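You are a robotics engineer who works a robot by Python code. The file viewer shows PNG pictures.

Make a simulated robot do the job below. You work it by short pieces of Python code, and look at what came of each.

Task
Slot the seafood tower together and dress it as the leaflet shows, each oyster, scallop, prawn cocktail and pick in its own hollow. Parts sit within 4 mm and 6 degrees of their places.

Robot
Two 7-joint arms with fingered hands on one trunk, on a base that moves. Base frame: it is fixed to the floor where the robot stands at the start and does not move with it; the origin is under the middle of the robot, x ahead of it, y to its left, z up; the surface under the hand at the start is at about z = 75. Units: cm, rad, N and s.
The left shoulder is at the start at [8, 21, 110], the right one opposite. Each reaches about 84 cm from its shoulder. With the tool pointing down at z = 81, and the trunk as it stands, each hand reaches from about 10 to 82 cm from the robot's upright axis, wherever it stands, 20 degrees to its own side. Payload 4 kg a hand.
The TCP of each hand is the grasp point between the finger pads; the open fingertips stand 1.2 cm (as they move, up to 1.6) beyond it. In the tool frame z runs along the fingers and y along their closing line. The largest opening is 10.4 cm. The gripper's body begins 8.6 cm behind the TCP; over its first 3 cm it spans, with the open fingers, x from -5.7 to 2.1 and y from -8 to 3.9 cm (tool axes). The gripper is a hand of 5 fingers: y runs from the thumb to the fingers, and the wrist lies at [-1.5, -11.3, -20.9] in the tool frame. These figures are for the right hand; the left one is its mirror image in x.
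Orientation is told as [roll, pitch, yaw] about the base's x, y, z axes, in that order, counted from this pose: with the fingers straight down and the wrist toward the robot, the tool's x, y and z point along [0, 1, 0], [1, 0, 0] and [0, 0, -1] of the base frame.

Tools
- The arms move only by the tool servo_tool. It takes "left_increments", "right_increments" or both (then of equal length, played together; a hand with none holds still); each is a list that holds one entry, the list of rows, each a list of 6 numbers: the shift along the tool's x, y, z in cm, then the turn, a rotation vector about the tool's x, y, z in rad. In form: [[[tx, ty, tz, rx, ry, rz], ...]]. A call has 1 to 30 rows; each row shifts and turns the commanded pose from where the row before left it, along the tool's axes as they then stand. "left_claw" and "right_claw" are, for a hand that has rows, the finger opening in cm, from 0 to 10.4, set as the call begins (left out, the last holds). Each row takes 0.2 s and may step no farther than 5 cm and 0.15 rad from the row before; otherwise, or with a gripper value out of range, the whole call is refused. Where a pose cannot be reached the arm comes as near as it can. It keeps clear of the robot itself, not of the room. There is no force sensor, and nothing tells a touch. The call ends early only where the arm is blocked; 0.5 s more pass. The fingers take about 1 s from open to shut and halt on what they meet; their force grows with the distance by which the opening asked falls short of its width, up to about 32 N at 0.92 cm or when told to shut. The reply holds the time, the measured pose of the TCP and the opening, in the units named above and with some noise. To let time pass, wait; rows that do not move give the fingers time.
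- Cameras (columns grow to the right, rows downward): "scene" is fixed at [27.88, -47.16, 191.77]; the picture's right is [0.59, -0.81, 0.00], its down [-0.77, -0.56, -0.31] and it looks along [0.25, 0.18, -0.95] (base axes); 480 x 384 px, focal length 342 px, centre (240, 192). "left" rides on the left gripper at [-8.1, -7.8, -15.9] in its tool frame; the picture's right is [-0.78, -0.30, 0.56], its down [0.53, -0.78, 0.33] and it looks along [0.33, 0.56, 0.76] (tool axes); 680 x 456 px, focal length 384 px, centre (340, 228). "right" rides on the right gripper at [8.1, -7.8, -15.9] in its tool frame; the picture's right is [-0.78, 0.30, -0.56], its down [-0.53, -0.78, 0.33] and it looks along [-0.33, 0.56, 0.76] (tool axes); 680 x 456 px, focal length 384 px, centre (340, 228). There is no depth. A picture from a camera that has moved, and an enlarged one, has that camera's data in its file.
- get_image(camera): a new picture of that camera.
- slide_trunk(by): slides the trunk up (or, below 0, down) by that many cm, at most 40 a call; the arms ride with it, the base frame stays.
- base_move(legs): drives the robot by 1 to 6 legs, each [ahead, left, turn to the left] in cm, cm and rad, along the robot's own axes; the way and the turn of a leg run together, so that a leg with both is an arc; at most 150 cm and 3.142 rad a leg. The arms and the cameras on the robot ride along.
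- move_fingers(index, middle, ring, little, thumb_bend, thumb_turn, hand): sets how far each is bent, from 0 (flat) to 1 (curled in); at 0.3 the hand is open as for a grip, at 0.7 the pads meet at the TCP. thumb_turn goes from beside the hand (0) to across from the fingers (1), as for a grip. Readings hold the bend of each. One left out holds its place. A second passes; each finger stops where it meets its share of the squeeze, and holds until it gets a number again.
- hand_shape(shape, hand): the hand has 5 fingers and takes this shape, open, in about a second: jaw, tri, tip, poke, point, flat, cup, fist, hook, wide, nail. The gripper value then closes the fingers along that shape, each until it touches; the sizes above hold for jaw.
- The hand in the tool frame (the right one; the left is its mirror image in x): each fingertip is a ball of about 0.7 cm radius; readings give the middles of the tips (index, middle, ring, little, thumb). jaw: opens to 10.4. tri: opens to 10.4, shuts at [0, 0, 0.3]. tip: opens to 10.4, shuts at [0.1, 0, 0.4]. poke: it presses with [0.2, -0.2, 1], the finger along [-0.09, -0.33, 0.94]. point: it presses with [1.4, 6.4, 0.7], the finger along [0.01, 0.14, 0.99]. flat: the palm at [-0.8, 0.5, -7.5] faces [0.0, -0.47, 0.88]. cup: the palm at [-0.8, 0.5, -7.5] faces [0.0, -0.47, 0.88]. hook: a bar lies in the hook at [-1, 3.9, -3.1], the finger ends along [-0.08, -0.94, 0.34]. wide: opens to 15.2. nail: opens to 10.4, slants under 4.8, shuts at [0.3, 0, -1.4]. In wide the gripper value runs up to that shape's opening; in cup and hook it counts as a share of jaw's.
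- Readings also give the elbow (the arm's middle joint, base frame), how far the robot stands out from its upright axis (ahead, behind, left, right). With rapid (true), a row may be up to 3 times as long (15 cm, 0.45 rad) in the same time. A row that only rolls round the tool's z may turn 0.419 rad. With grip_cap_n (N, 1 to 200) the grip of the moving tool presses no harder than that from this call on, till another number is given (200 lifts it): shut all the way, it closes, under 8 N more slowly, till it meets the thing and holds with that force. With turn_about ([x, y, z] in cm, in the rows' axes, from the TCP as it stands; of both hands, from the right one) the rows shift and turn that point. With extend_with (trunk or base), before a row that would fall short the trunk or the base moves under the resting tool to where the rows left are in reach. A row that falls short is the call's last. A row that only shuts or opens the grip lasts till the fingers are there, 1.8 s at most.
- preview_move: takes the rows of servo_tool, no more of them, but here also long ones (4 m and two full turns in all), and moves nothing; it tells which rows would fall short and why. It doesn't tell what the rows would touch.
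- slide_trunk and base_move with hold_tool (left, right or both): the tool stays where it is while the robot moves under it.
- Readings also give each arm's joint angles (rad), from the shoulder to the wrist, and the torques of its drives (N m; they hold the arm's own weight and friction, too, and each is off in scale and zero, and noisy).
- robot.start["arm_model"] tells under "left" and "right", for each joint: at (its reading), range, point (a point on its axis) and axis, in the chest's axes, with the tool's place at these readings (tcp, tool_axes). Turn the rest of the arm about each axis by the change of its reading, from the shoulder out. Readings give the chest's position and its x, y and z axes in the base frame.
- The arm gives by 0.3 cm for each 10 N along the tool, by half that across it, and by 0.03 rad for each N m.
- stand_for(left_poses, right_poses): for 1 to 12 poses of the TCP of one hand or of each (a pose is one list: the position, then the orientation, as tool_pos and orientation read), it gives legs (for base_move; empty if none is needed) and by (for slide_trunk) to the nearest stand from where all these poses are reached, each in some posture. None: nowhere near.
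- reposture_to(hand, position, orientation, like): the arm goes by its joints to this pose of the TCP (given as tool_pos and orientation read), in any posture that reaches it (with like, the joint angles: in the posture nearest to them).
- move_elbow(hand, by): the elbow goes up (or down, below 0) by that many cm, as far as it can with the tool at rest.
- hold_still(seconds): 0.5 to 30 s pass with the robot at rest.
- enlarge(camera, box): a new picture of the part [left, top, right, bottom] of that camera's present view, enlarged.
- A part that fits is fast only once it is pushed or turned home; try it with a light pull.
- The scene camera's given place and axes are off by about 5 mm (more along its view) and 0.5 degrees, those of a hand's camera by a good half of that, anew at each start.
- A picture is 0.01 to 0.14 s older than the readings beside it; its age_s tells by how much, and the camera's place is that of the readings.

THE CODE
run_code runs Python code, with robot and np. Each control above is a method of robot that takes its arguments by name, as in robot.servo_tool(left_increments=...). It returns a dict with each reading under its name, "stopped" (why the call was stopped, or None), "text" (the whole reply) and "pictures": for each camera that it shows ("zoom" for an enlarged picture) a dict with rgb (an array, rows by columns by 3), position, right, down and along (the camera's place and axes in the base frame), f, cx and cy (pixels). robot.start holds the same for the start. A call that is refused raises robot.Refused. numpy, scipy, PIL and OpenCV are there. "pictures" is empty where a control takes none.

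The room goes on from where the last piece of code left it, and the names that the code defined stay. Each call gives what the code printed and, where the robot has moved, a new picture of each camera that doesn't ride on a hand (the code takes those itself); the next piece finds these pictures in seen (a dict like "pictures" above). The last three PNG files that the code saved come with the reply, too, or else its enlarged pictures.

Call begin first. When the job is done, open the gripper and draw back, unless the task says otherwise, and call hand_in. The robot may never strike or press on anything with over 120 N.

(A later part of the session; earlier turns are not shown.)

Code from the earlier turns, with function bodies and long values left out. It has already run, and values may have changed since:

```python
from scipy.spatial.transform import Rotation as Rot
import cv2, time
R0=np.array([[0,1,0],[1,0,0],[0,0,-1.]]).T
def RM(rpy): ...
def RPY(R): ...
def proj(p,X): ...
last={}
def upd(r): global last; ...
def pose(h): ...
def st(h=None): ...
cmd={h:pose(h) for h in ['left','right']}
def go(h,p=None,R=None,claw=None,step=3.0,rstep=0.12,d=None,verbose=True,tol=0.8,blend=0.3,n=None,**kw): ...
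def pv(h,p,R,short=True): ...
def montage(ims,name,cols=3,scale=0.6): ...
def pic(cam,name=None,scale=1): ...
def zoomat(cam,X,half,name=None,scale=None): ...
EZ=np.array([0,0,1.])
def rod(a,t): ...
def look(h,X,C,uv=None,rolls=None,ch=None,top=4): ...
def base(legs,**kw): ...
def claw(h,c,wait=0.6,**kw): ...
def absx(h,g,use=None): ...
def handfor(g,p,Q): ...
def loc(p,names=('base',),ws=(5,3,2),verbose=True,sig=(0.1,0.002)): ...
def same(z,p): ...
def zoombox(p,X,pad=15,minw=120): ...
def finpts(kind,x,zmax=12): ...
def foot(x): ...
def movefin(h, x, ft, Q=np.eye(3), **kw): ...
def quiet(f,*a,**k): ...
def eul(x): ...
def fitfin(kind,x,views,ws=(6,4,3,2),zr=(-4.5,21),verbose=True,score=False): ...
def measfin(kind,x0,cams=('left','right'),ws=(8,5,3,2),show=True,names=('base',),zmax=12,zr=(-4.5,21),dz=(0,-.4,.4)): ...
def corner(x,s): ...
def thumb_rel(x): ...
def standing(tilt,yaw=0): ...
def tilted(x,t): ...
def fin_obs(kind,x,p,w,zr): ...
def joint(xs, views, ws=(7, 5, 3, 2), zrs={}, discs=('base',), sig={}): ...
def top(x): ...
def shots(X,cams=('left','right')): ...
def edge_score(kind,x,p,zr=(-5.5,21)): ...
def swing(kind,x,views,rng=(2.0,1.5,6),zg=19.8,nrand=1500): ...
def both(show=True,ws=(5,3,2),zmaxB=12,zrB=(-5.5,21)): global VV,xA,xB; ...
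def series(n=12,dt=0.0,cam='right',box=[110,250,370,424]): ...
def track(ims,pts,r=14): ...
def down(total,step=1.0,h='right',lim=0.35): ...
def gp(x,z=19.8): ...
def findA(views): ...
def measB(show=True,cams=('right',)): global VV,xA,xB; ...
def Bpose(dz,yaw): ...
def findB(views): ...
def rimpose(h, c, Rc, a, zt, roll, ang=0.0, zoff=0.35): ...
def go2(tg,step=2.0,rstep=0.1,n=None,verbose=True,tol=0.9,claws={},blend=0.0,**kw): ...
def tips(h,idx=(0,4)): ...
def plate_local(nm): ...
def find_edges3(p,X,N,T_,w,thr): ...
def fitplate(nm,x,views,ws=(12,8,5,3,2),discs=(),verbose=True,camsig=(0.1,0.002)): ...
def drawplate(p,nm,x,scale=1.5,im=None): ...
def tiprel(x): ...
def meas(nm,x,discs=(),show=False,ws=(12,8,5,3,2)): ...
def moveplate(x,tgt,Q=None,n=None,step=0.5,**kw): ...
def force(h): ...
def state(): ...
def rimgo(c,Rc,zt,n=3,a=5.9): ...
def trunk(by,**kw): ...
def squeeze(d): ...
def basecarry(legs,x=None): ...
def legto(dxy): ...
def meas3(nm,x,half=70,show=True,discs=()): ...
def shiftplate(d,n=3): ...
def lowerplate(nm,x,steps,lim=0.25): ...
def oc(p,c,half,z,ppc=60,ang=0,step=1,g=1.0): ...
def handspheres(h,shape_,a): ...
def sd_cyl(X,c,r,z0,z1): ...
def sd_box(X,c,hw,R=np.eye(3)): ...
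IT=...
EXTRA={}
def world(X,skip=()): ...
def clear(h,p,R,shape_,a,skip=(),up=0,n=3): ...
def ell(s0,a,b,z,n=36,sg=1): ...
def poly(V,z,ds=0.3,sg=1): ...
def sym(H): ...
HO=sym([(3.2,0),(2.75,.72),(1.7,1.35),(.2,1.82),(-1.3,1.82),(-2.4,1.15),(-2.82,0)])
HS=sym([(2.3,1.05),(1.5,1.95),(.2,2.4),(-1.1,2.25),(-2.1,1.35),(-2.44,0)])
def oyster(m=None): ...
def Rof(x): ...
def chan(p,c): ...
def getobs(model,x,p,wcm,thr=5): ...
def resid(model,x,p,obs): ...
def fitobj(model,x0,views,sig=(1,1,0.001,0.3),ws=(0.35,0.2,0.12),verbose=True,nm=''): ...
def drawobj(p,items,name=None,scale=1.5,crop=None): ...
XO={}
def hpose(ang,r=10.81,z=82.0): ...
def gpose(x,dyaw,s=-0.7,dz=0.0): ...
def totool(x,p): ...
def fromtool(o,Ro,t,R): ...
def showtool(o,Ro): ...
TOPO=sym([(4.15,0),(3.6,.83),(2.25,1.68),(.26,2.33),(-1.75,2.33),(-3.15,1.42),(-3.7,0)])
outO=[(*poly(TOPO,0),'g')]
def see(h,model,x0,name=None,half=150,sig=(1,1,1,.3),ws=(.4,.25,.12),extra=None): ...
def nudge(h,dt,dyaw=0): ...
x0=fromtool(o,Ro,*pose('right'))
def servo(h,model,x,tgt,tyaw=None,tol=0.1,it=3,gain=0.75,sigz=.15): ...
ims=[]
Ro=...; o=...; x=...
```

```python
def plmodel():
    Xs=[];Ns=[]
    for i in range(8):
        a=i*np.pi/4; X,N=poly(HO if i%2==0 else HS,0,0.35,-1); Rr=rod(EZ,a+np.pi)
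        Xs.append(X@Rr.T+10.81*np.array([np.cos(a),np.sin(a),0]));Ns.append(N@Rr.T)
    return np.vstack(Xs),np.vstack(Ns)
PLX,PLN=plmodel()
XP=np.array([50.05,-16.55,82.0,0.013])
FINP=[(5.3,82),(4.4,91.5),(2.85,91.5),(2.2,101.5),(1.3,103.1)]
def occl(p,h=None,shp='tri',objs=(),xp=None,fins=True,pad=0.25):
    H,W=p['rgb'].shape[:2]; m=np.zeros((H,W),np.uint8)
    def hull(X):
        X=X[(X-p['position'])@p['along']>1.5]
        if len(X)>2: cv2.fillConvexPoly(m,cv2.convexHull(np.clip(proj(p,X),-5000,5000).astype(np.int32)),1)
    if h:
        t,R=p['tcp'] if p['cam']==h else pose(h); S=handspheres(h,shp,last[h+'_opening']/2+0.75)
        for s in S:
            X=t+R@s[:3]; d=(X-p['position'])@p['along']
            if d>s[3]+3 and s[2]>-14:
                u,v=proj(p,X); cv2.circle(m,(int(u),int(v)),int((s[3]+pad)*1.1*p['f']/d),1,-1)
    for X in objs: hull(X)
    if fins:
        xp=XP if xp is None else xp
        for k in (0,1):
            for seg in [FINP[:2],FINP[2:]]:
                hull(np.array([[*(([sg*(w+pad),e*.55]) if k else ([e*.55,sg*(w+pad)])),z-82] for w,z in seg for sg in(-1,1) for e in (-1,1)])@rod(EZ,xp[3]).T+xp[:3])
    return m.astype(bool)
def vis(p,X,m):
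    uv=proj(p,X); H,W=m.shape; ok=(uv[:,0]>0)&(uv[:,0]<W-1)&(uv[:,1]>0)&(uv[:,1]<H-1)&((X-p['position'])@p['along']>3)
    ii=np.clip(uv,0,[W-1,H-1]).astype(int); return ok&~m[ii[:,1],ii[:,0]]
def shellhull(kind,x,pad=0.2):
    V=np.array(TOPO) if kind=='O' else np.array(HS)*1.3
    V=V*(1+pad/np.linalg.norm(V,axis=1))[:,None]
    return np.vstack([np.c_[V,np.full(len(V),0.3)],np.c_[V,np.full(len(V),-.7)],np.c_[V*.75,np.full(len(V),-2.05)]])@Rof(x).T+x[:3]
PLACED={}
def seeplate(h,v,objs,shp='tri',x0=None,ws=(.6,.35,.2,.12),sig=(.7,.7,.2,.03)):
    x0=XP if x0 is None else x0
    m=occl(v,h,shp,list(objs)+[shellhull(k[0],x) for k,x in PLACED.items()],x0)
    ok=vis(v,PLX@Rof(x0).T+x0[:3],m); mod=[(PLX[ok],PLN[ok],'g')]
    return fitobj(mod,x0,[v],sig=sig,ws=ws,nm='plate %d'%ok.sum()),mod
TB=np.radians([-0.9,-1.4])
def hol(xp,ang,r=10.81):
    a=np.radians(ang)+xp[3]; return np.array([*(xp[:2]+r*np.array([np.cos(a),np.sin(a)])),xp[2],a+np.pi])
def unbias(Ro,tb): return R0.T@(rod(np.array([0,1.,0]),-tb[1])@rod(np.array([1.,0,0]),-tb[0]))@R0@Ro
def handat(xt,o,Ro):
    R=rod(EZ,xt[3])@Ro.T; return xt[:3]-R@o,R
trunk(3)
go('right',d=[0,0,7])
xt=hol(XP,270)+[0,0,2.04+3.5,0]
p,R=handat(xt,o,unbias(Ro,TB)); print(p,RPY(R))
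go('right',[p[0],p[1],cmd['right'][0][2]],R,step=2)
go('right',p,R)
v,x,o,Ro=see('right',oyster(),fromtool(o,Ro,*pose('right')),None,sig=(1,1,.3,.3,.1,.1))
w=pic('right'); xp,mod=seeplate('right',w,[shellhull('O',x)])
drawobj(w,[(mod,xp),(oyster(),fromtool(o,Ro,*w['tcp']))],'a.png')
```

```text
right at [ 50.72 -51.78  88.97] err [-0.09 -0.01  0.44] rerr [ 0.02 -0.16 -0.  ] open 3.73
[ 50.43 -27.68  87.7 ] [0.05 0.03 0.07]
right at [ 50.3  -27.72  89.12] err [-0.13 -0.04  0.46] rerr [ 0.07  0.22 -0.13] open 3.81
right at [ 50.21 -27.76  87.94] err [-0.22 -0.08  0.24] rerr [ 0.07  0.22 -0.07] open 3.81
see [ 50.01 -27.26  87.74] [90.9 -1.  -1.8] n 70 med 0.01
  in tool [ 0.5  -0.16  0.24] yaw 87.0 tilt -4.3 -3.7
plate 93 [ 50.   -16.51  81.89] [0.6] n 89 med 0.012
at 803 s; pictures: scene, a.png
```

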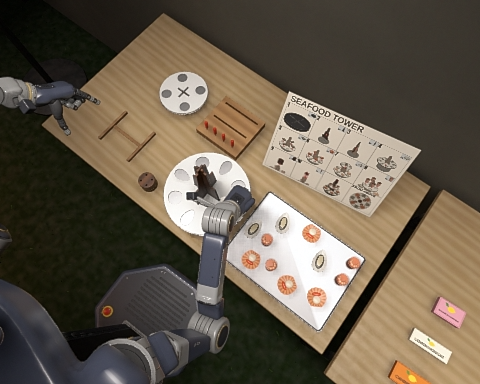

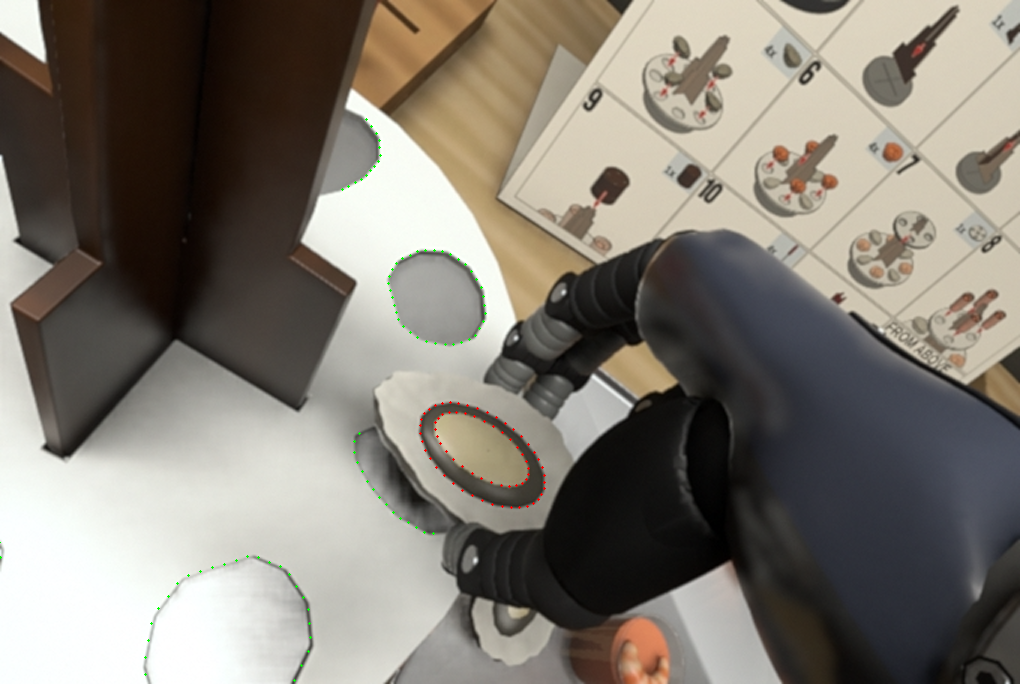

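```python
HG={}  # held: o,Ro
def relerr(h,kind,ang,name=None,shp='tri'):
    global XPc
    model=oyster() if kind=='O' else scallop()
    o,Ro=HG[h]; x0=fromtool(o,Ro,*pose(h)); v=zoomat(h,x0[:3],150)
    x=fitobj(model,x0,[v],sig=(1,1,.3,.3,.1,.1),ws=(.4,.25,.12),verbose=False); o,Ro=totool(x,v); HG[h]=(o,Ro)
    w=pic(h); x=fromtool(o,Ro,*w['tcp']); xp,mod=seeplate(h,w,[shellhull(kind,x)],shp,XPc); XPc=xp
    M=w['tcp'][1]@unbias(Ro,TB); e=Rot.from_matrix(M).as_euler('XYZ'); xh=hol(xp,ang)
    foot=x[:3]+M@[0,0,-2.04]; d=foot-xh[:3]; dy=(e[2]-xh[3]+np.pi)%(2*np.pi)-np.pi
    print('  held',o.round(2),'foot-hollow',d.round(2),'yaw %.1f tilt %.1f %.1f'%tuple(np.degrees([dy,e[0],e[1]])))
    if name: drawobj(w,[(mod,xp),(model,x)],name)
    return d,dy,e[:2],foot-w['tcp'][0]
def align(h,kind,ang,gap,tol=0.06,it=4,name=None,shp='tri'):
    for i in range(it+1):
        d,dy,tl,arm=relerr(h,kind,ang,name,shp)
        rot=abs(dy)>0.015 or np.abs(tl).max()>0.025
        if (np.abs(d[:2]).max()<tol and not rot) or i==it: break
        Q=Rot.from_rotvec(-np.r_[tl,dy]).as_matrix() if rot else np.eye(3)
        p,R=cmd[h]; go(h,p-np.r_[d[:2]*0.8,0]+arm-Q@arm+[0,0,max(0,gap-d[2])*(d[2]<0.35)],Q@R,blend=0,verbose=False)
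    return d
HG['right']=(o,Ro); XPc=xp
d=align('right','O',270,3.5,tol=0.2,it=1)
trunk(-(d[2]-0.6))
d=align('right','O',270,0.6,name='a.png')
```

```text
plate 92 [ 50.   -16.52  81.89] [0.6] n 90 med 0.012
  held [ 0.51 -0.16  0.23] foot-hollow [-0.1   0.07  3.81] yaw 0.3 tilt -0.2 -0.3
plate 75 [ 50.11 -16.52  81.92] [0.7] n 74 med 0.011
  held [ 0.4  -0.24  0.26] foot-hollow [-0.1   0.04  0.56] yaw 0.2 tilt -0.3 -0.3
plate 73 [ 50.05 -16.58  81.76] [0.7] n 72 med 0.011
  held [ 0.41 -0.14  0.39] foot-hollow [-0.01  0.    0.62] yaw -0.2 tilt -0.1 0.4
at 810 s; pictures: scene, a.png
```

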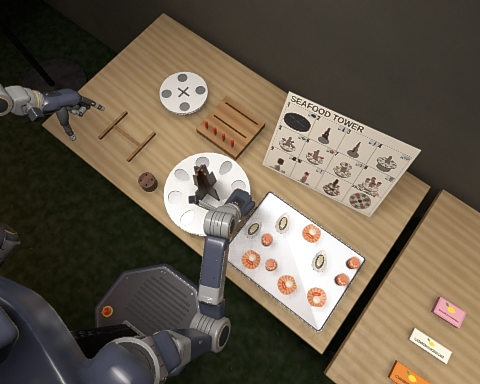

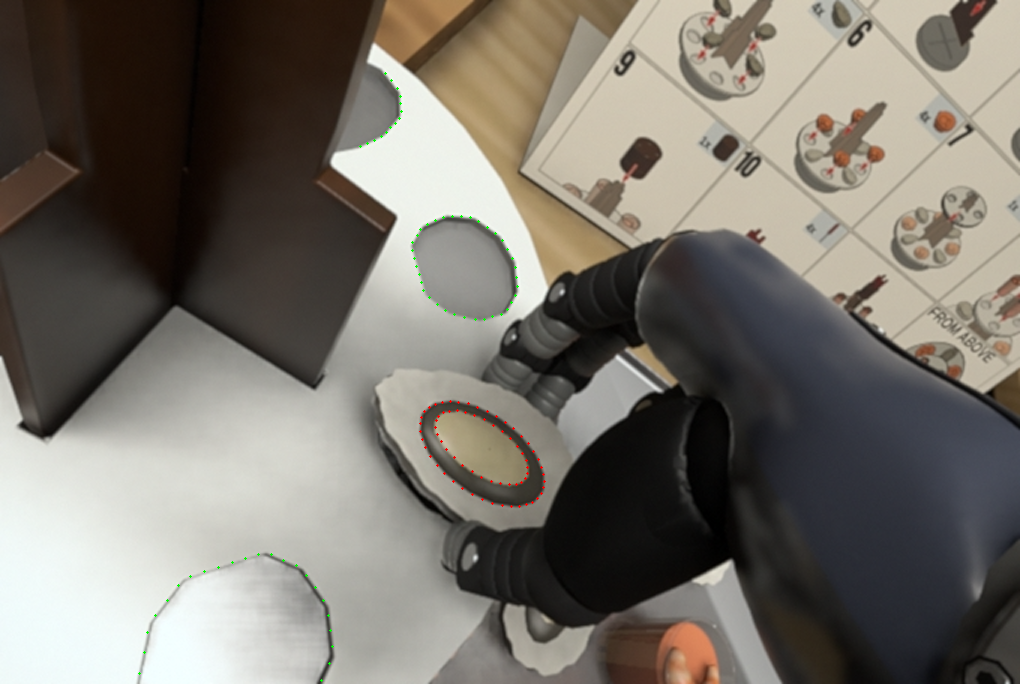

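```python
trunk(-0.8); d,dy,tl,arm=relerr('right','O',270)
trunk(-max(0.1,d[2]+0.55)); d,dy,tl,arm=relerr('right','O',270,'a.png')
```

```text
plate 69 [ 50.21 -16.45  81.91] [0.6] n 69 med 0.011
  held [ 0.5  -0.03  0.27] foot-hollow [ 0.09 -0.07 -0.37] yaw -0.7 tilt -0.9 -0.2
plate 72 [ 50.08 -16.61  81.84] [0.7] n 70 med 0.01
  held [ 0.44 -0.18  0.37] foot-hollow [ 0.04  0.   -0.45] yaw -0.3 tilt -0.2 0.1
at 816 s; pictures: scene, a.png
```

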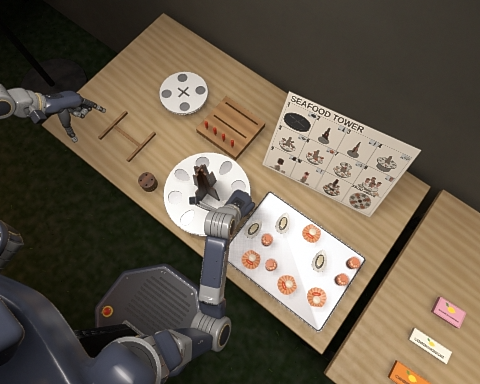

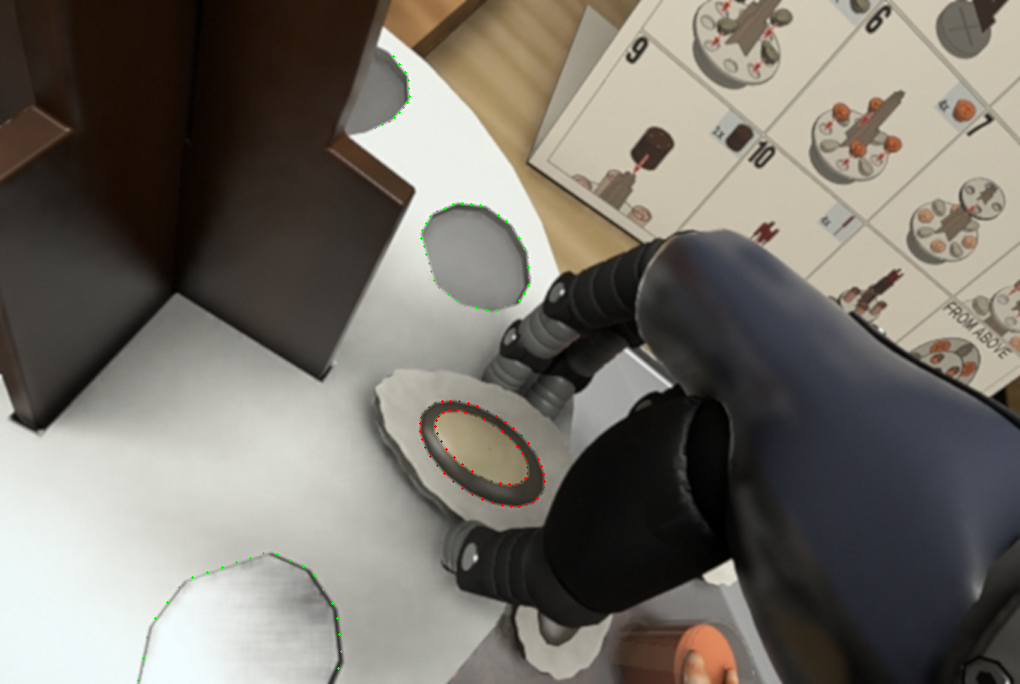

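```python
claw('right',6.4,0.8)
d,dy,tl,arm=relerr('right','O',270,'a.png')
trunk(3)
go('right',d=[0,0,6])
PLACED['O3']=hol(XP,270)+[0,0,1.5,0]; IT['O3']=[*PLACED['O3'][:3],np.degrees(PLACED['O3'][3])]
p,R=gpose(XO['O2'],90)
print(pv('right',p+[0,0,12],R))
go('right',p+[0,-3,14],R)
q=zoomat('scene',PLACED['O3'][:3],40); x=fitobj(oyster(),PLACED['O3'],[q]); print(PLACED['O3']); drawobj(q,[(oyster(),x)],'b.png',2)
```

```text
right open 6.42 [0.45, 0.46, 0.95, 0.96, 0.45, 0.99] [[0.87, 3.94, 0.43], [-0.86, 3.84, 0.32], [-2.53, -0.65, -5.46], [-3.63, -0.89, -6.22], [-0.02, -3.98, 0.27]]
plate 70 [ 50.07 -16.6   81.84] [0.7] n 69 med 0.009
  held [ 0.37 -0.25  0.61] foot-hollow [-0.01 -0.08 -0.69] yaw 1.6 tilt -0.5 -0.7
right at [ 50.36 -27.86  92.73] err [-0.16 -0.15  0.22] rerr [ 0.07  0.22 -0.07] open 6.42
True
right at [ 56.67 -46.53  91.66] err [ 0.06 -0.14  0.31] rerr [ 0.19 -0.25  0.24] open 6.42
 [ 50.13 -27.38  83.5 ] [453.1] n 70 med 0.01
[ 50.19 -27.36  83.5    7.87]
at 829 s; pictures: scene, a.png, b.png
```

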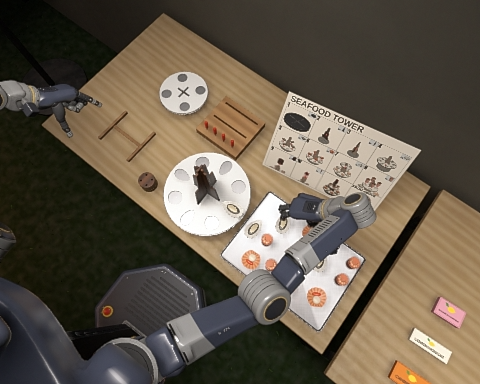

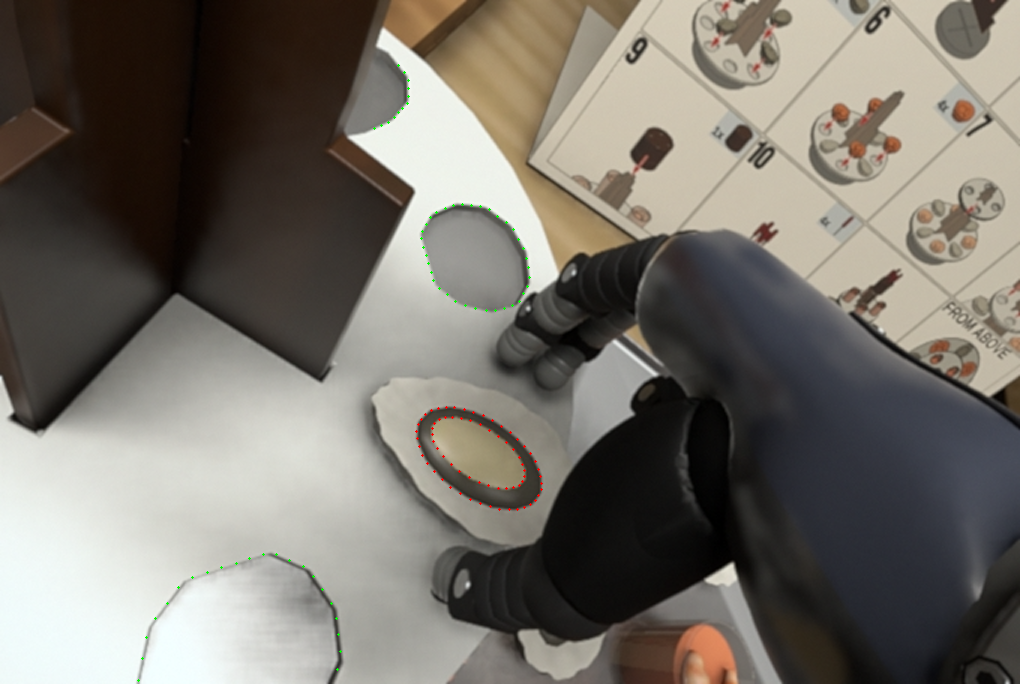

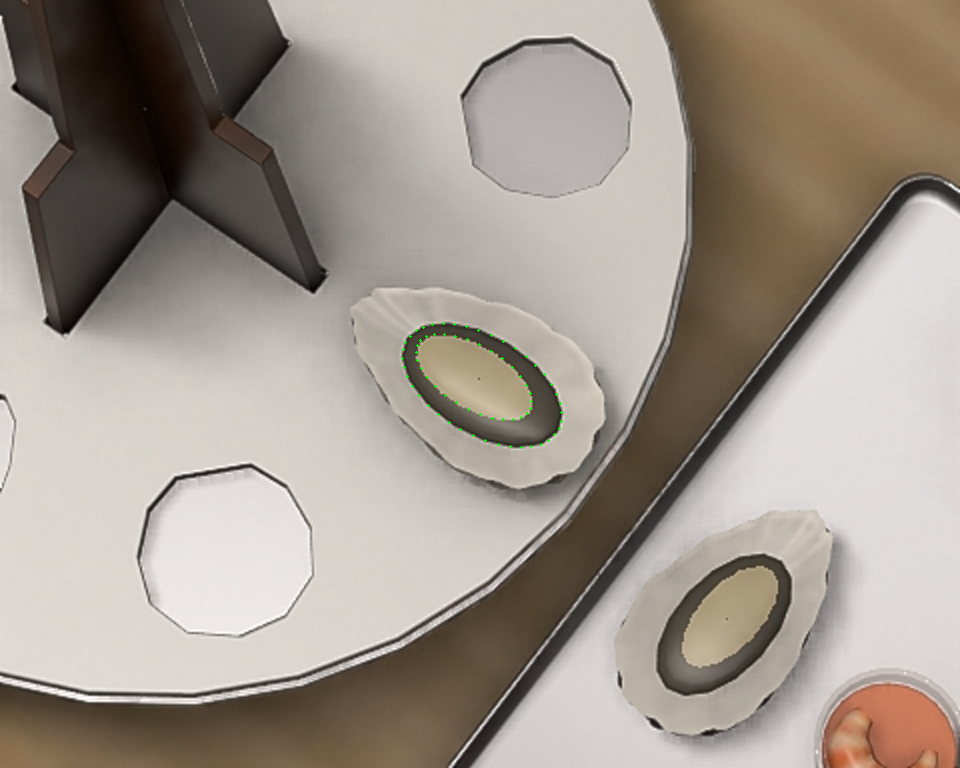

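```python
def approach(h,k,x,model,dyaw,s,opening,ztgt=-0.2,hover=7,ty=-0.08):
    p,R=gpose(x,dyaw,s); go(h,p+[0,0,hover],R,claw=opening)
    ot=R.T@(x[:3]-p); tgt=np.array([ot[0],ot[1]+ty,ztgt]); tyaw=-dyaw
    v,x,o,Ro=see(h,model,x,None,sig=(1,1,.15,.3),ws=(.6,.4,.25,.12))
    e=o-tgt; ey=(np.degrees(Rot.from_matrix(R0@Ro).as_euler('XYZ')[2])-tyaw+180)%360-180
    nudge(h,[e[0],e[1],e[2]-2.6],np.radians(ey))
    v,x,o,Ro=see(h,model,x,None,sig=(1,1,.15,.3)); e=o-tgt
    if np.abs(e[:2]).max()>0.2: nudge(h,[e[0]*.8,e[1]*.8,0])
    trunk(-(e[2]-0.1))
    return servo(h,model,x,tgt,tyaw,tol=0.17)
def pinch(h,model,x,c,cap,extra=None,lift=1.5):
    claw(h,c,1.5,grip_cap_n=cap)
    v,x,o,Ro=see(h,model,np.r_[x[:4],0,0],'b.png',extra=extra,sig=(1,1,.15,.3,.1,.1))
    trunk(lift)
    v,x,o,Ro=see(h,model,fromtool(o,Ro,*pose(h)),None,sig=(1,1,.3,.3,.1,.1))
    for i in range(2):
        upd(robot.hold_still(seconds=2))
        v,x,o,Ro=see(h,model,fromtool(o,Ro,*pose(h)),'a.png',extra=extra,sig=(1,1,.3,.3,.1,.1))
        print(last[h+'_opening'],np.array(last[h+'_fingertips'])[[0,1,4]].tolist())
    HG[h]=(o,Ro); return x
v,x,o,Ro=approach('right','O2',XO['O2'],oyster(),90,-0.7,6.4)
drawobj(v,[(oyster(),x),(outO,x)],'c.png')
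x=pinch('right',oyster(),x,4.0,12,outO)
```

```text
right at [ 56.59 -43.61  84.49] err [-0.02 -0.22  0.14] rerr [-0.36 -0.22  0.3 ] open 6.42
see [ 57.21 -43.1   77.4 ] [14.8] n 70 med 0.015
  in tool [-0.72  0.38  7.09] yaw -90.5 tilt 0.1 -0.4
right at [ 56.46 -43.2   82.22] err [-0.05 -0.18  2.52] rerr [-0.16 -0.06  0.16] open 6.42
time_s: 834.0
left_tool_pos: [41.98, 17.98, 106.46]
left_orientation: [-0.296, -0.002, -0.005]
left_opening: 9.09
left_shape: tip
left_bend: [0.31, 0.93, 0.95, 0.96, 0.35, 0.97]
left_fingertips: [[-0.08, 5.74, 0.11], [0.83, -0.32, -4.67], [2.48, -0.76, -5.59], [3.58, -0.74, -6.28], [0.0, -5.95, 0.16]]
left_joint angles: [1.599, 1.799, -1.515, 1.819, 1.944, -0.874, 0.255]
left_joint torques: [-2.34, 10.88, 3.77, -1.73, 0.08, 0.96, -0.26]
left_elbow: [1.62, 33.66, 126.7]
right_tool_pos: [56.46, -43.2, 82.22]
right_orientation: [-0.001, 0.005, 1.829]
right_opening: 6.42
right_shape: tri
right_bend: [0.45, 0.45, 0.95, 0.96, 0.45, 0.99]
right_fingertips: [[0.87, 3.94, 0.43], [-0.86, 3.84, 0.32], [-2.53, -0.65, -5.46], [-3.63, -0.89, -6.22], [-0.02, -3.98, 0.27]]
right_joint angles: [0.314, 1.276, -0.646, 0.031, 1.183, -1.649, -2.162]
right_joint torques: [0.5, 17.45, 0.66, 4.67, 0.59, -0.25, -0.12]
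right_elbow: [32.13, -47.11, 109.77]
right hand out of reach, approached as far as the arm can: row 2 (row 2: joint 4 at its end (1 is at the shoulder); short by 2.5 cm and 0.0 rad)
right joints allow a turn about the tool's z of: [4.014, 0.0]
trunk travel left (down, up): [-57.5, 26.5]
robot x, y, heading: [-3.37, -16.96, 0.016]
stands out: [68.2, 27.0, 56.6, 43.8]
chest position: [-2.68, -16.56, 119.95]
chest axes: [[0.9999, 0.0158, -0.0028], [-0.0158, 0.9999, -0.0005], [0.0027, 0.0006, 1.0]]
Traceback (most recent call last):
  File "code136", line 21, in <module>
    v,x,o,Ro=approach('right','O2',XO['O2'],oyster(),90,-0.7,6.4)
             ~~~~~~~~^^^^^^^^^^^^^^^^^^^^^^^^^^^^^^^^^^^^^^^^^^^^
  File "code136", line 6, in approach
    nudge(h,[e[0],e[1],e[2]-2.6],np.radians(ey))
    ~~~~~^^^^^^^^^^^^^^^^^^^^^^^^^^^^^^^^^^^^^^^
  File "code127", line 6, in nudge
    p,R=cmd[h]; return go(h,p+R@np.array(dt,float),rod(EZ,dyaw)@R,blend=0)
                       ~~^^^^^^^^^^^^^^^^^^^^^^^^^^^^^^^^^^^^^^^^^^^^^^^^^
  File "code14", line 26, in go
    sync(h); print(r['text']); raise Short('%s stopped=%s err=%s'%(h,r['stopped'],e))
                               ^^^^^^^^^^^^^^^^^^^^^^^^^^^^^^^^^^^^^^^^^^^^^^^^^^^^^^
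Short: right stopped=None err=[-0.05 -0.18  2.52]
at 834 s; pictures: scene, 1246_zoom.png
```

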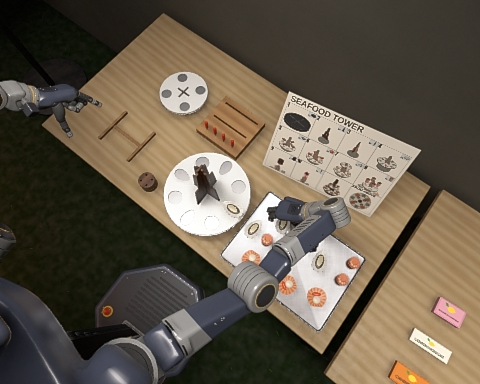

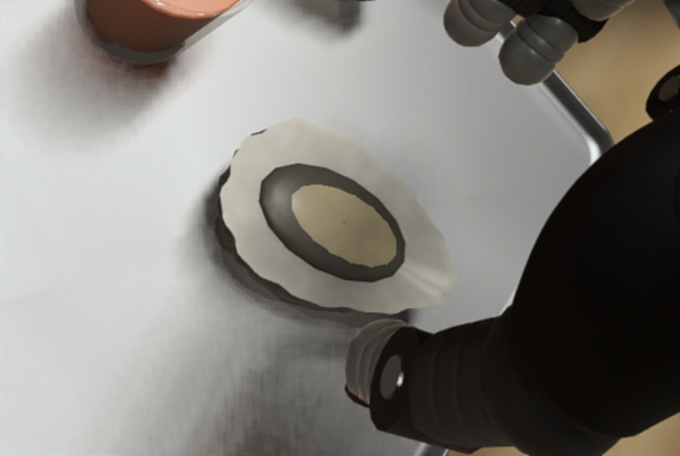

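```python
go('right',d=[-9,0,8])
base([[9,0,0]])
v,x,o,Ro=approach('right','O2',XO['O2'],oyster(),90,-0.7,6.4)
drawobj(v,[(oyster(),x),(outO,x)],'c.png')
x=pinch('right',oyster(),x,4.0,12,outO)
```

```text
right at [ 47.31 -43.5   90.02] err [-0.15 -0.3  -0.2 ] rerr [-0.12 -0.45 -0.05] open 6.42
base [6.15, -16.5, 0.013] [6.54, -16.33, 120.03]
right at [ 56.95 -43.28  84.23] err [ 0.34  0.11 -0.12] rerr [-0.08 -0.14 -0.28] open 6.42
see [ 57.1  -43.15  77.31] [15.] n 70 med 0.015
  in tool [-0.17  0.1   6.92] yaw -89.7 tilt 0.1 -0.1
right at [ 56.42 -43.16  79.6 ] err [ 0.27  0.17 -0.19] rerr [-0.03  0.03 -0.04] open 6.42
see [ 57.11 -43.15  77.3 ] [14.7] n 69 med 0.015
  in tool [-0.67 -0.17  2.3 ] yaw -90.5 tilt -0.0 -0.1
see [ 57.09 -43.03  77.31] [14.3] n 54 med 0.012
  in tool [-0.75 -0.06 -0.11] yaw -90.9 tilt 0.0 -0.1
see [ 57.33 -43.11  77.33] [14.4] n 53 med 0.014
  in tool [-0.94 -0.14 -0.18] yaw -90.8 tilt 0.0 -0.1
right at [ 56.67 -43.15  77.07] err [ 0.33  0.18 -0.22] rerr [-0.06  0.14 -0.13] open 6.42
see [ 57.36 -43.04  77.32] [14.3] n 56 med 0.015
  in tool [-0.7  -0.06 -0.26] yaw -90.0 tilt -0.1 -0.1
right open 4.06 [0.54, 0.54, 0.96, 0.98, 0.53, 1.0] [[0.89, 2.65, 0.39], [-0.87, 2.7, 0.41], [-2.48, -0.71, -5.68], [-3.74, -0.75, -6.45], [-0.05, -3.02, 0.35]]
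see [ 57.4  -43.02  77.21] [14.7  2.5  0.4] n 57 med 0.012
  in tool [-0.75 -0.05 -0.12] yaw -89.7 tilt -0.5 -2.7
see [ 57.33 -43.02  78.4 ] [13.6  4.2  1.5] n 56 med 0.01
  in tool [-0.64  0.1   0.03] yaw -90.7 tilt 0.3 -4.6
see [ 57.35 -43.    78.36] [13.4  4.6  1.4] n 56 med 0.009
  in tool [-0.67  0.11  0.11] yaw -90.9 tilt 0.1 -4.8
3.95 [[0.89, 2.65, 0.39], [-0.87, 2.7, 0.41], [0.06, -3.1, 0.42]]
see [ 57.37 -42.97  78.31] [13.2  4.9  1.2] n 56 med 0.01
  in tool [-0.69  0.13  0.16] yaw -91.2 tilt -0.2 -5.1
3.95 [[0.89, 2.65, 0.39], [-0.87, 2.7, 0.41], [0.06, -3.1, 0.42]]
at 860 s; pictures: scene, c.png, b.png, a.png
```

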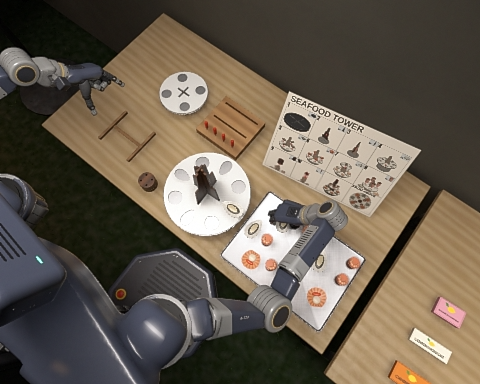

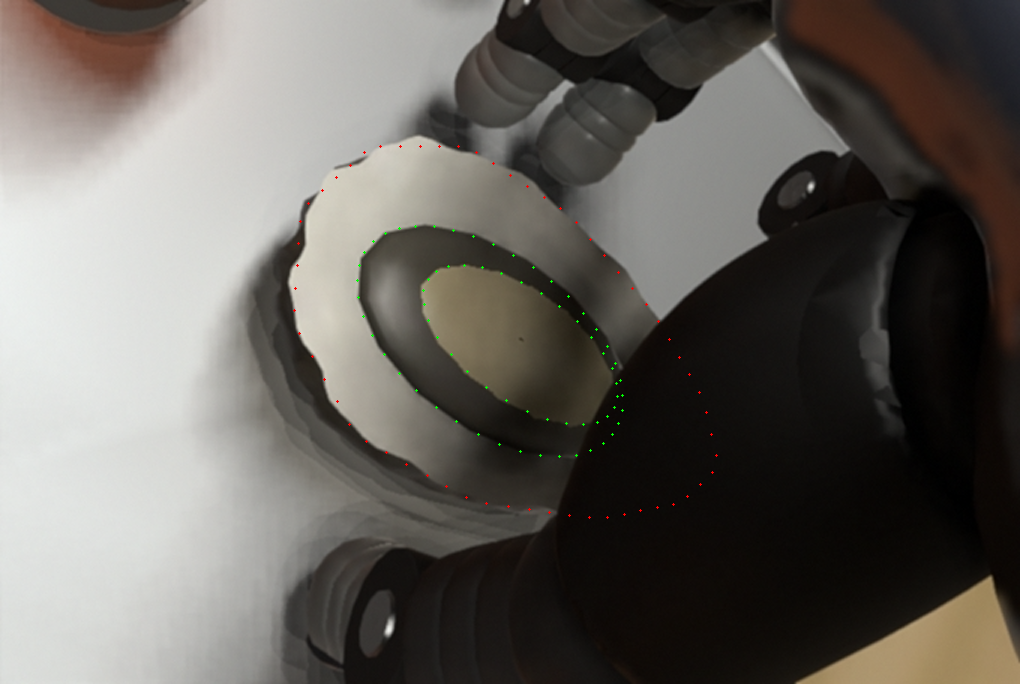

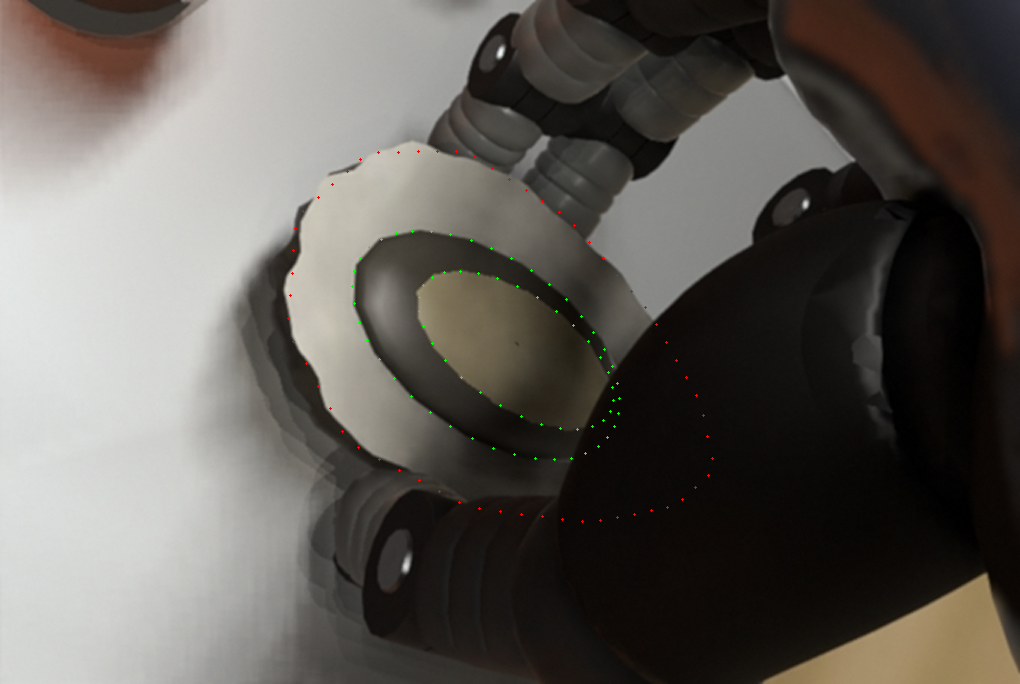

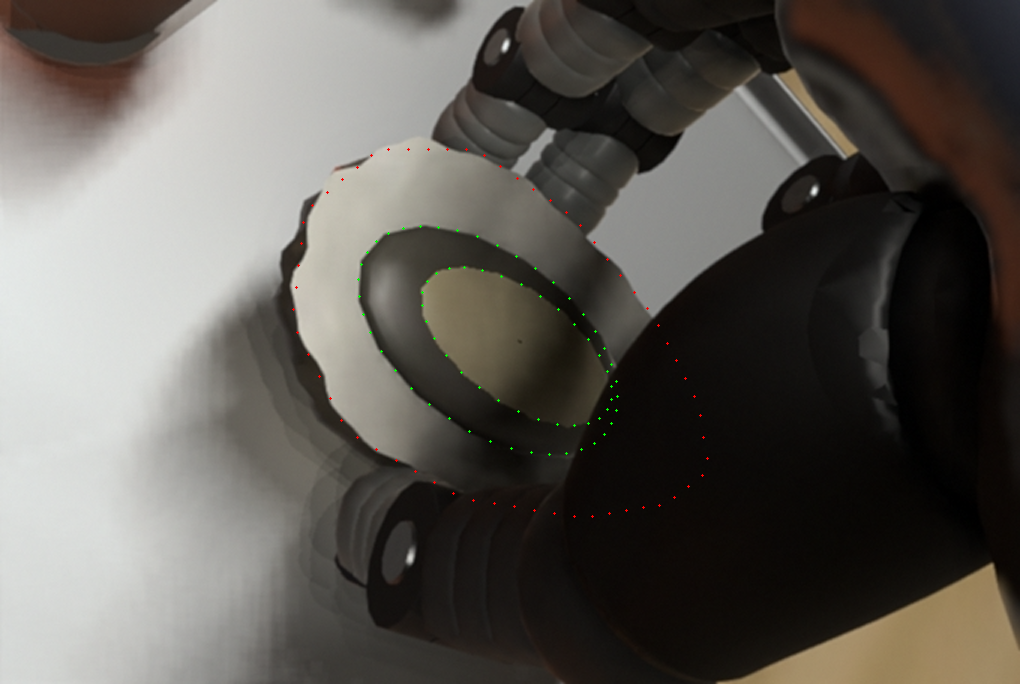

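```python
TB=np.radians([-0.6,-2.0])
def overhollow(h,kind,ang,via=(),gap=3.0,ztr=89.5,rad=1.5):
    global XPc
    o,Ro=HG[h]; xt=hol(XP,ang)+[0,0,2.04+gap,0]; p,R=handat(xt,o,unbias(Ro,TB))
    pr=p+rad*np.r_[np.cos(np.radians(ang)),np.sin(np.radians(ang)),0]
    go(h,[*cmd[h][0][:2],ztr],verbose=False)
    for q,yaw in via: go(h,[*q,ztr],RM([0,0,np.radians(yaw)]),step=2.5,verbose=False)
    go(h,[*pr[:2],ztr],R,step=2.5,verbose=False)
    go(h,p+(pr-p)*0.3,R); XPc=XP.copy()
def lowerin(h,kind,ang,shp='tri'):
    d=align(h,kind,ang,3,tol=0.3,it=1,shp=shp)
    trunk(-(d[2]-0.55))
    d=align(h,kind,ang,0.55,name='c.png',tol=0.07,shp=shp)
    if np.abs(d[:2]).max()>0.12: print('NOT ALIGNED'); return d
    trunk(-(d[2]+0.5)); d,dy,tl,arm=relerr(h,kind,ang,'a.png',shp); return d
trunk(2.5)
overhollow('right','O',180,via=[((37,-33),95)])
d=lowerin('right','O',180)
```

```text
right at [ 38.14 -16.81  86.95] err [ 0.04  0.03 -0.25] rerr [0.14 0.06 0.07] open 3.94
plate 36 [ 50.07 -16.5   82.08] [0.9] n 35 med 0.015
  held [-0.83  0.11  0.36] foot-hollow [-0.38  0.01  2.47] yaw -0.0 tilt 0.6 2.7
plate 36 [ 49.94 -16.45  81.91] [1.] n 36 med 0.015
  held [-0.82  0.11  0.45] foot-hollow [-0.   -0.03  2.7 ] yaw 0.1 tilt -0.6 0.8
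plate 29 [ 50.05 -16.44  81.98] [0.9] n 28 med 0.011
  held [-0.86  0.25  0.46] foot-hollow [-0.01  0.04  0.46] yaw -0.1 tilt -0.4 0.6
plate 18 [ 49.91 -16.5   82.09] [1.] n 16 med 0.016
  held [-0.83  0.15  0.47] foot-hollow [ 0.07  0.16 -0.6 ] yaw -0.0 tilt 0.6 0.8
at 878 s; pictures: scene, c.png, a.png
```

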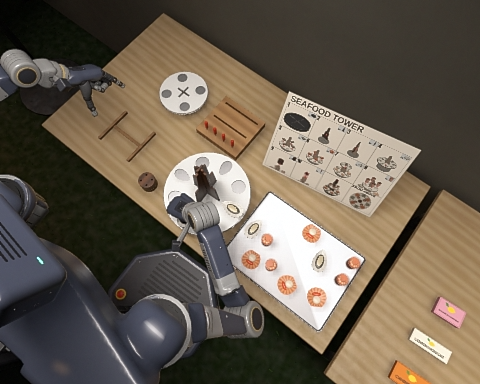

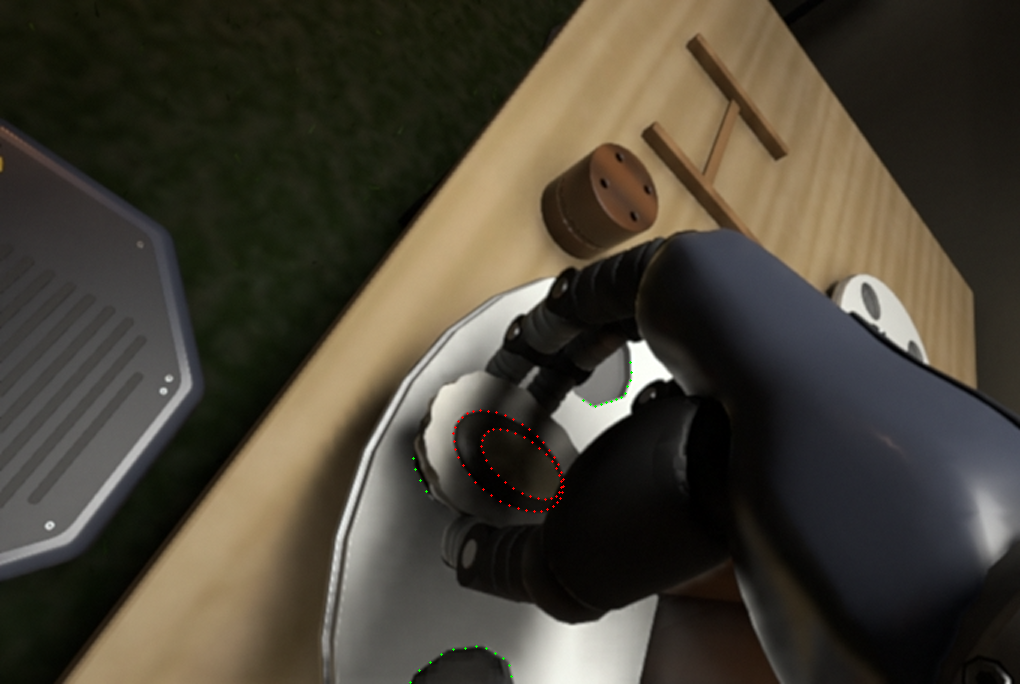

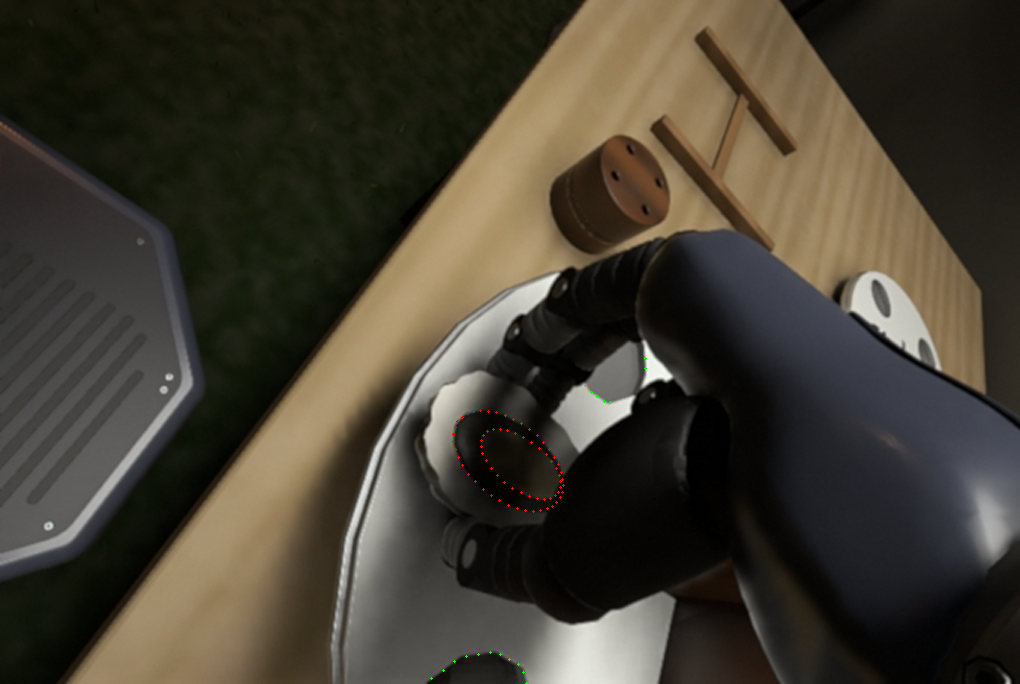

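```python
def release(h,kind,k,ang,opening,shp='tri'):
    claw(h,opening,0.8)
    trunk(3); a=np.radians(ang)
    go(h,d=[1.5*np.cos(a),1.5*np.sin(a),5],verbose=False)
    PLACED[k]=hol(XP,ang)+[0,0,1.4,0]; PLACED[k][3]=(PLACED[k][3]+np.pi)%(2*np.pi)-np.pi; IT[k]=[*PLACED[k][:3],np.degrees(PLACED[k][3])]
def check(k,name=None):
    model=oyster() if k[0]=='O' else scallop()
    q=zoomat('scene',PLACED[k][:3],40); x=fitobj(model,PLACED[k],[q],verbose=False); print(k,'off',(x-PLACED[k])[:2].round(2),'yaw %.1f'%np.degrees(x[3]-PLACED[k][3]))
    return drawobj(q,[(model,x)],name,2)
release('right','O','O2',180,6.4)
go('right',[37,-33,92])
p,R=gpose(XO['O4'],90); go('right',p+[0,0,12],R)
check('O2','a.png');
```

```text
right open 6.76 [0.45, 0.45, 0.95, 0.96, 0.43, 0.99] [[0.75, 3.96, 0.43], [-0.89, 4.06, 0.45], [-2.39, -0.69, -5.45], [-3.58, -0.77, -6.24], [-0.02, -4.13, 0.45]]
right at [ 36.89 -32.72  92.  ] err [-0.11  0.28  0.  ] rerr [-0.   -0.    0.09] open 6.76
right at [ 53.02 -60.29  88.98] err [ 0.05 -0.02 -0.37] rerr [-0.01 -0.18 -0.12] open 6.76
O2 off [-0.22  0.02] yaw 0.2
at 890 s; pictures: scene, a.png
```

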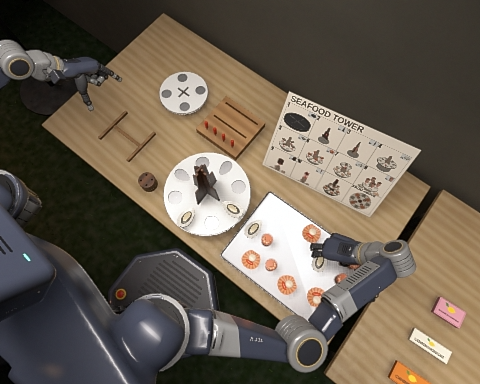

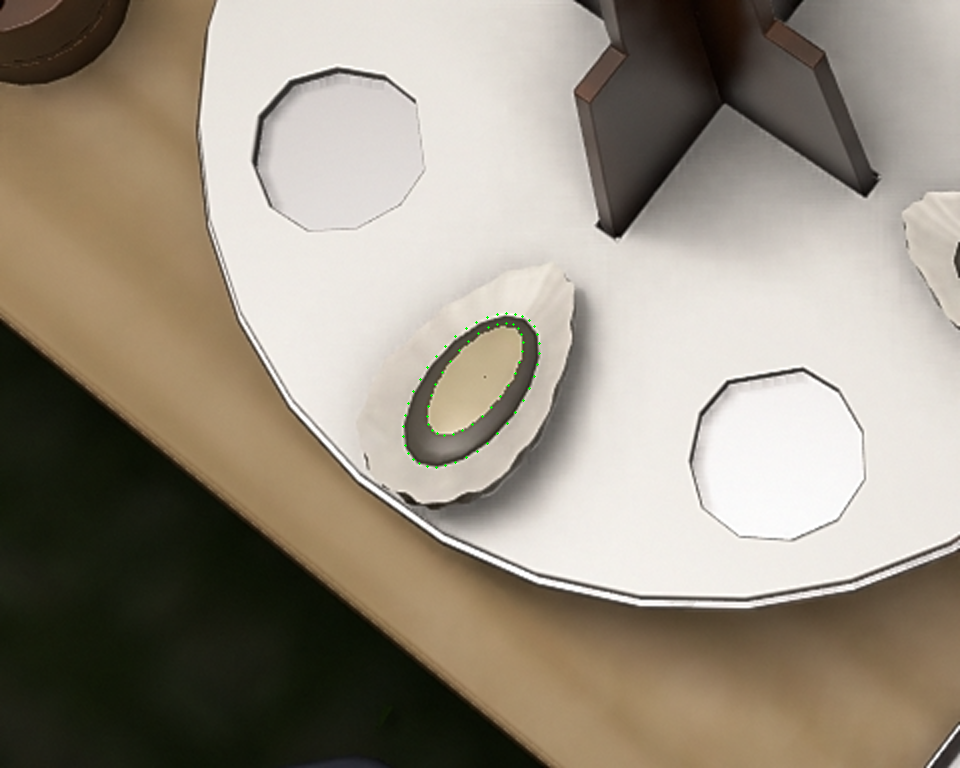

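```python
X=np.array([39.3,-16.7,83]); 
L=look('left',X,np.array([33,12,92.]))
for p,R,q in L[:4]: print(clear('left',p,R,'tip',5.3))
L2=look('left',X,np.array([36,14,95.]))
for p,R,q in L2[:4]: print(clear('left',p,R,'tip',5.3))
st()
```

```text
0.94 tcp [43.58 -1.46 83.15] rpy [-0.31 -0.67 -1.07] q [ 1.58  0.7  -1.86  1.41  2.15 -1.18 -1.57] elb [11.58 24.63 99.31] wr [40.33 20.65 91.47]
0.94 tcp [42.58 -1.26 81.81] rpy [-0.53 -0.59 -0.88] q [ 1.59  0.71 -1.91  1.36  2.19 -1.16 -1.44] elb [11.35 24.81 99.49] wr [39.56 21.   89.81]
0.94 tcp [42.09 -1.21 81.31] rpy [-0.61 -0.56 -0.81] q [ 1.6   0.72 -1.94  1.35  2.2  -1.15 -1.39] elb [11.22 24.95 99.63] wr [39.14 21.11 89.16]
0.94 tcp [44.3  -1.77 84.64] rpy [-0.06 -0.7  -1.28] q [ 1.57  0.71 -1.83  1.46  2.13 -1.18 -1.71] elb [11.68 24.73 99.38] wr [40.76 20.19 93.23]
[(3.44, 'big'), (3.62, 'table'), (6.62, 'fins')]
[(1.81, 'big'), (2.6, 'table'), (7.04, 'fins')]
[(1.15, 'big'), (2.28, 'table'), (7.29, 'fins')]
[(4.15, 'big'), (4.97, 'table'), (6.44, 'fins')]
0.85 tcp [45.75 -0.43 86.75] rpy [-0.02 -0.63 -1.43] q [ 1.41  0.63 -1.5   1.43  1.91 -1.42 -1.58] elb [14.62 22.61 97.57] wr [44.64 21.08 96.98]
0.85 tcp [45.11  0.08 85.27] rpy [-0.25 -0.6  -1.23] q [ 1.42  0.63 -1.52  1.38  1.91 -1.42 -1.44] elb [14.33 22.43 97.44] wr [44.32 21.72 95.26]
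0.85 tcp [44.76  0.26 84.7 ] rpy [-0.34 -0.58 -1.15] q [ 1.43  0.62 -1.54  1.36  1.91 -1.41 -1.39] elb [14.14 22.42 97.42] wr [44.07 21.96 94.56]
0.85 tcp [46.07 -1.   88.3 ] rpy [ 0.21 -0.61 -1.64] q [ 1.41  0.64 -1.5   1.49  1.91 -1.42 -1.72] elb [14.65 22.79 97.71] wr [44.6  20.4  98.72]
[(5.36, 'big'), (6.98, 'fins'), (7.36, 'table')]
[(5.28, 'big'), (6.0, 'table'), (7.31, 'fins')]
[(4.61, 'big'), (5.52, 'table'), (7.56, 'fins')]
[(5.26, 'big'), (6.74, 'fins'), (8.97, 'table')]
left pos [51.31, 17.9, 107.92] rpy [-0.296, 0.0, -0.008] open 9.09 q [1.595, 1.792, -1.524, 1.82, 1.934, -0.867, 0.255] elb [10.79, 33.82, 128.65]
right pos [53.02, -60.29, 88.98] rpy [-0.003, 0.001, 1.817] open 6.76 q [1.007, 1.227, -1.218, 0.675, 1.628, -1.866, -2.117] elb [28.29, -62.08, 110.87]
at 890 s; pictures: none, as the robot has not moved
```

```python
EXTRA['cap']=lambda X: sd_cyl(X,np.array([41.7,4.0]),2.9,75,79.9)
EXTRA['small']=lambda X: sd_cyl(X,np.array([78.29,17.19]),9.7,75,77.5)
EXTRA['rack']=lambda X: np.minimum(sd_box(X,[77,-6.8,76.5],[9.3,10,1.6],rod(EZ,-.044)),sd_box(X,[70.4,-6.4,80],[.8,6.8,3.7],rod(EZ,-.044)))
L=look('left',np.array([42,-17,83]),np.array([32,26,97.]),uv=(470,150),top=8)
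L=[l for l in L if l[0][2]>89]
p,R,q=L[0]; print(p,RPY(R),clear('left',p,R,'tip',5.3))
if pv('left',p,R):
    go('left',p,R)
    w=pic('left','b.png',1.5); vl=zoomat('left',X,60,'a.png')
```

```text
0.96 tcp [42.86 13.33 87.36] rpy [-0.28 -0.61 -1.06] q [ 1.62  0.79 -1.48  1.25  2.08 -1.6  -1.52] elb [ 10.64  25.85 100.56] wr [39.1  34.85 96.92]
0.96 tcp [41.7  13.5  85.99] rpy [-0.49 -0.54 -0.88] q [ 1.64  0.81 -1.56  1.21  2.11 -1.57 -1.39] elb [ 10.26  26.36 101.14] wr [38.39 35.22 95.27]
0.96 tcp [43.74 13.03 88.91] rpy [-0.05 -0.65 -1.26] q [ 1.61  0.78 -1.43  1.3   2.06 -1.61 -1.65] elb [ 10.79  25.52 100.22] wr [39.48 34.37 98.65]
0.96 tcp [41.15 13.54 85.49] rpy [-0.57 -0.51 -0.82] q [ 1.64  0.83 -1.6   1.19  2.13 -1.55 -1.34] elb [ 10.03  26.71 101.55] wr [37.99 35.34 94.62]
0.97 tcp [39.66 13.53 84.46] rpy [-0.75 -0.4  -0.68] q [ 1.67  0.88 -1.72  1.17  2.21 -1.51 -1.22] elb [  9.45  27.75 102.86] wr [36.85 35.53 93.2 ]
0.97 tcp [44.29 12.61 90.58] rpy [ 0.19 -0.65 -1.46] q [ 1.62  0.76 -1.39  1.36  2.04 -1.63 -1.78] elb [10.73 25.09 99.83] wr [ 39.5   33.81 100.39]
0.97 tcp [38.02 13.38 83.73] rpy [-0.9  -0.27 -0.57] q [ 1.69  0.93 -1.85  1.16  2.29 -1.46 -1.09] elb [  8.85  28.69 104.22] wr [35.45 35.59 92.02]
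0.98 tcp [36.28 13.11 83.32] rpy [-1.03 -0.14 -0.48] q [ 1.71  0.97 -1.96  1.17  2.36 -1.42 -0.96] elb [  8.17  29.43 105.5 ] wr [33.86 35.52 91.11]
[44.29 12.61 90.58] [ 0.19 -0.65 -1.46] [(11.13, 'table'), (11.58, 'cap'), (14.82, 'big')]
left at [44.29 12.58 90.55] err [ 0.   -0.03 -0.03] rerr [-0.62 -0.1  -0.03] open 9.09
at 896 s; pictures: scene, b.png, a.png
```

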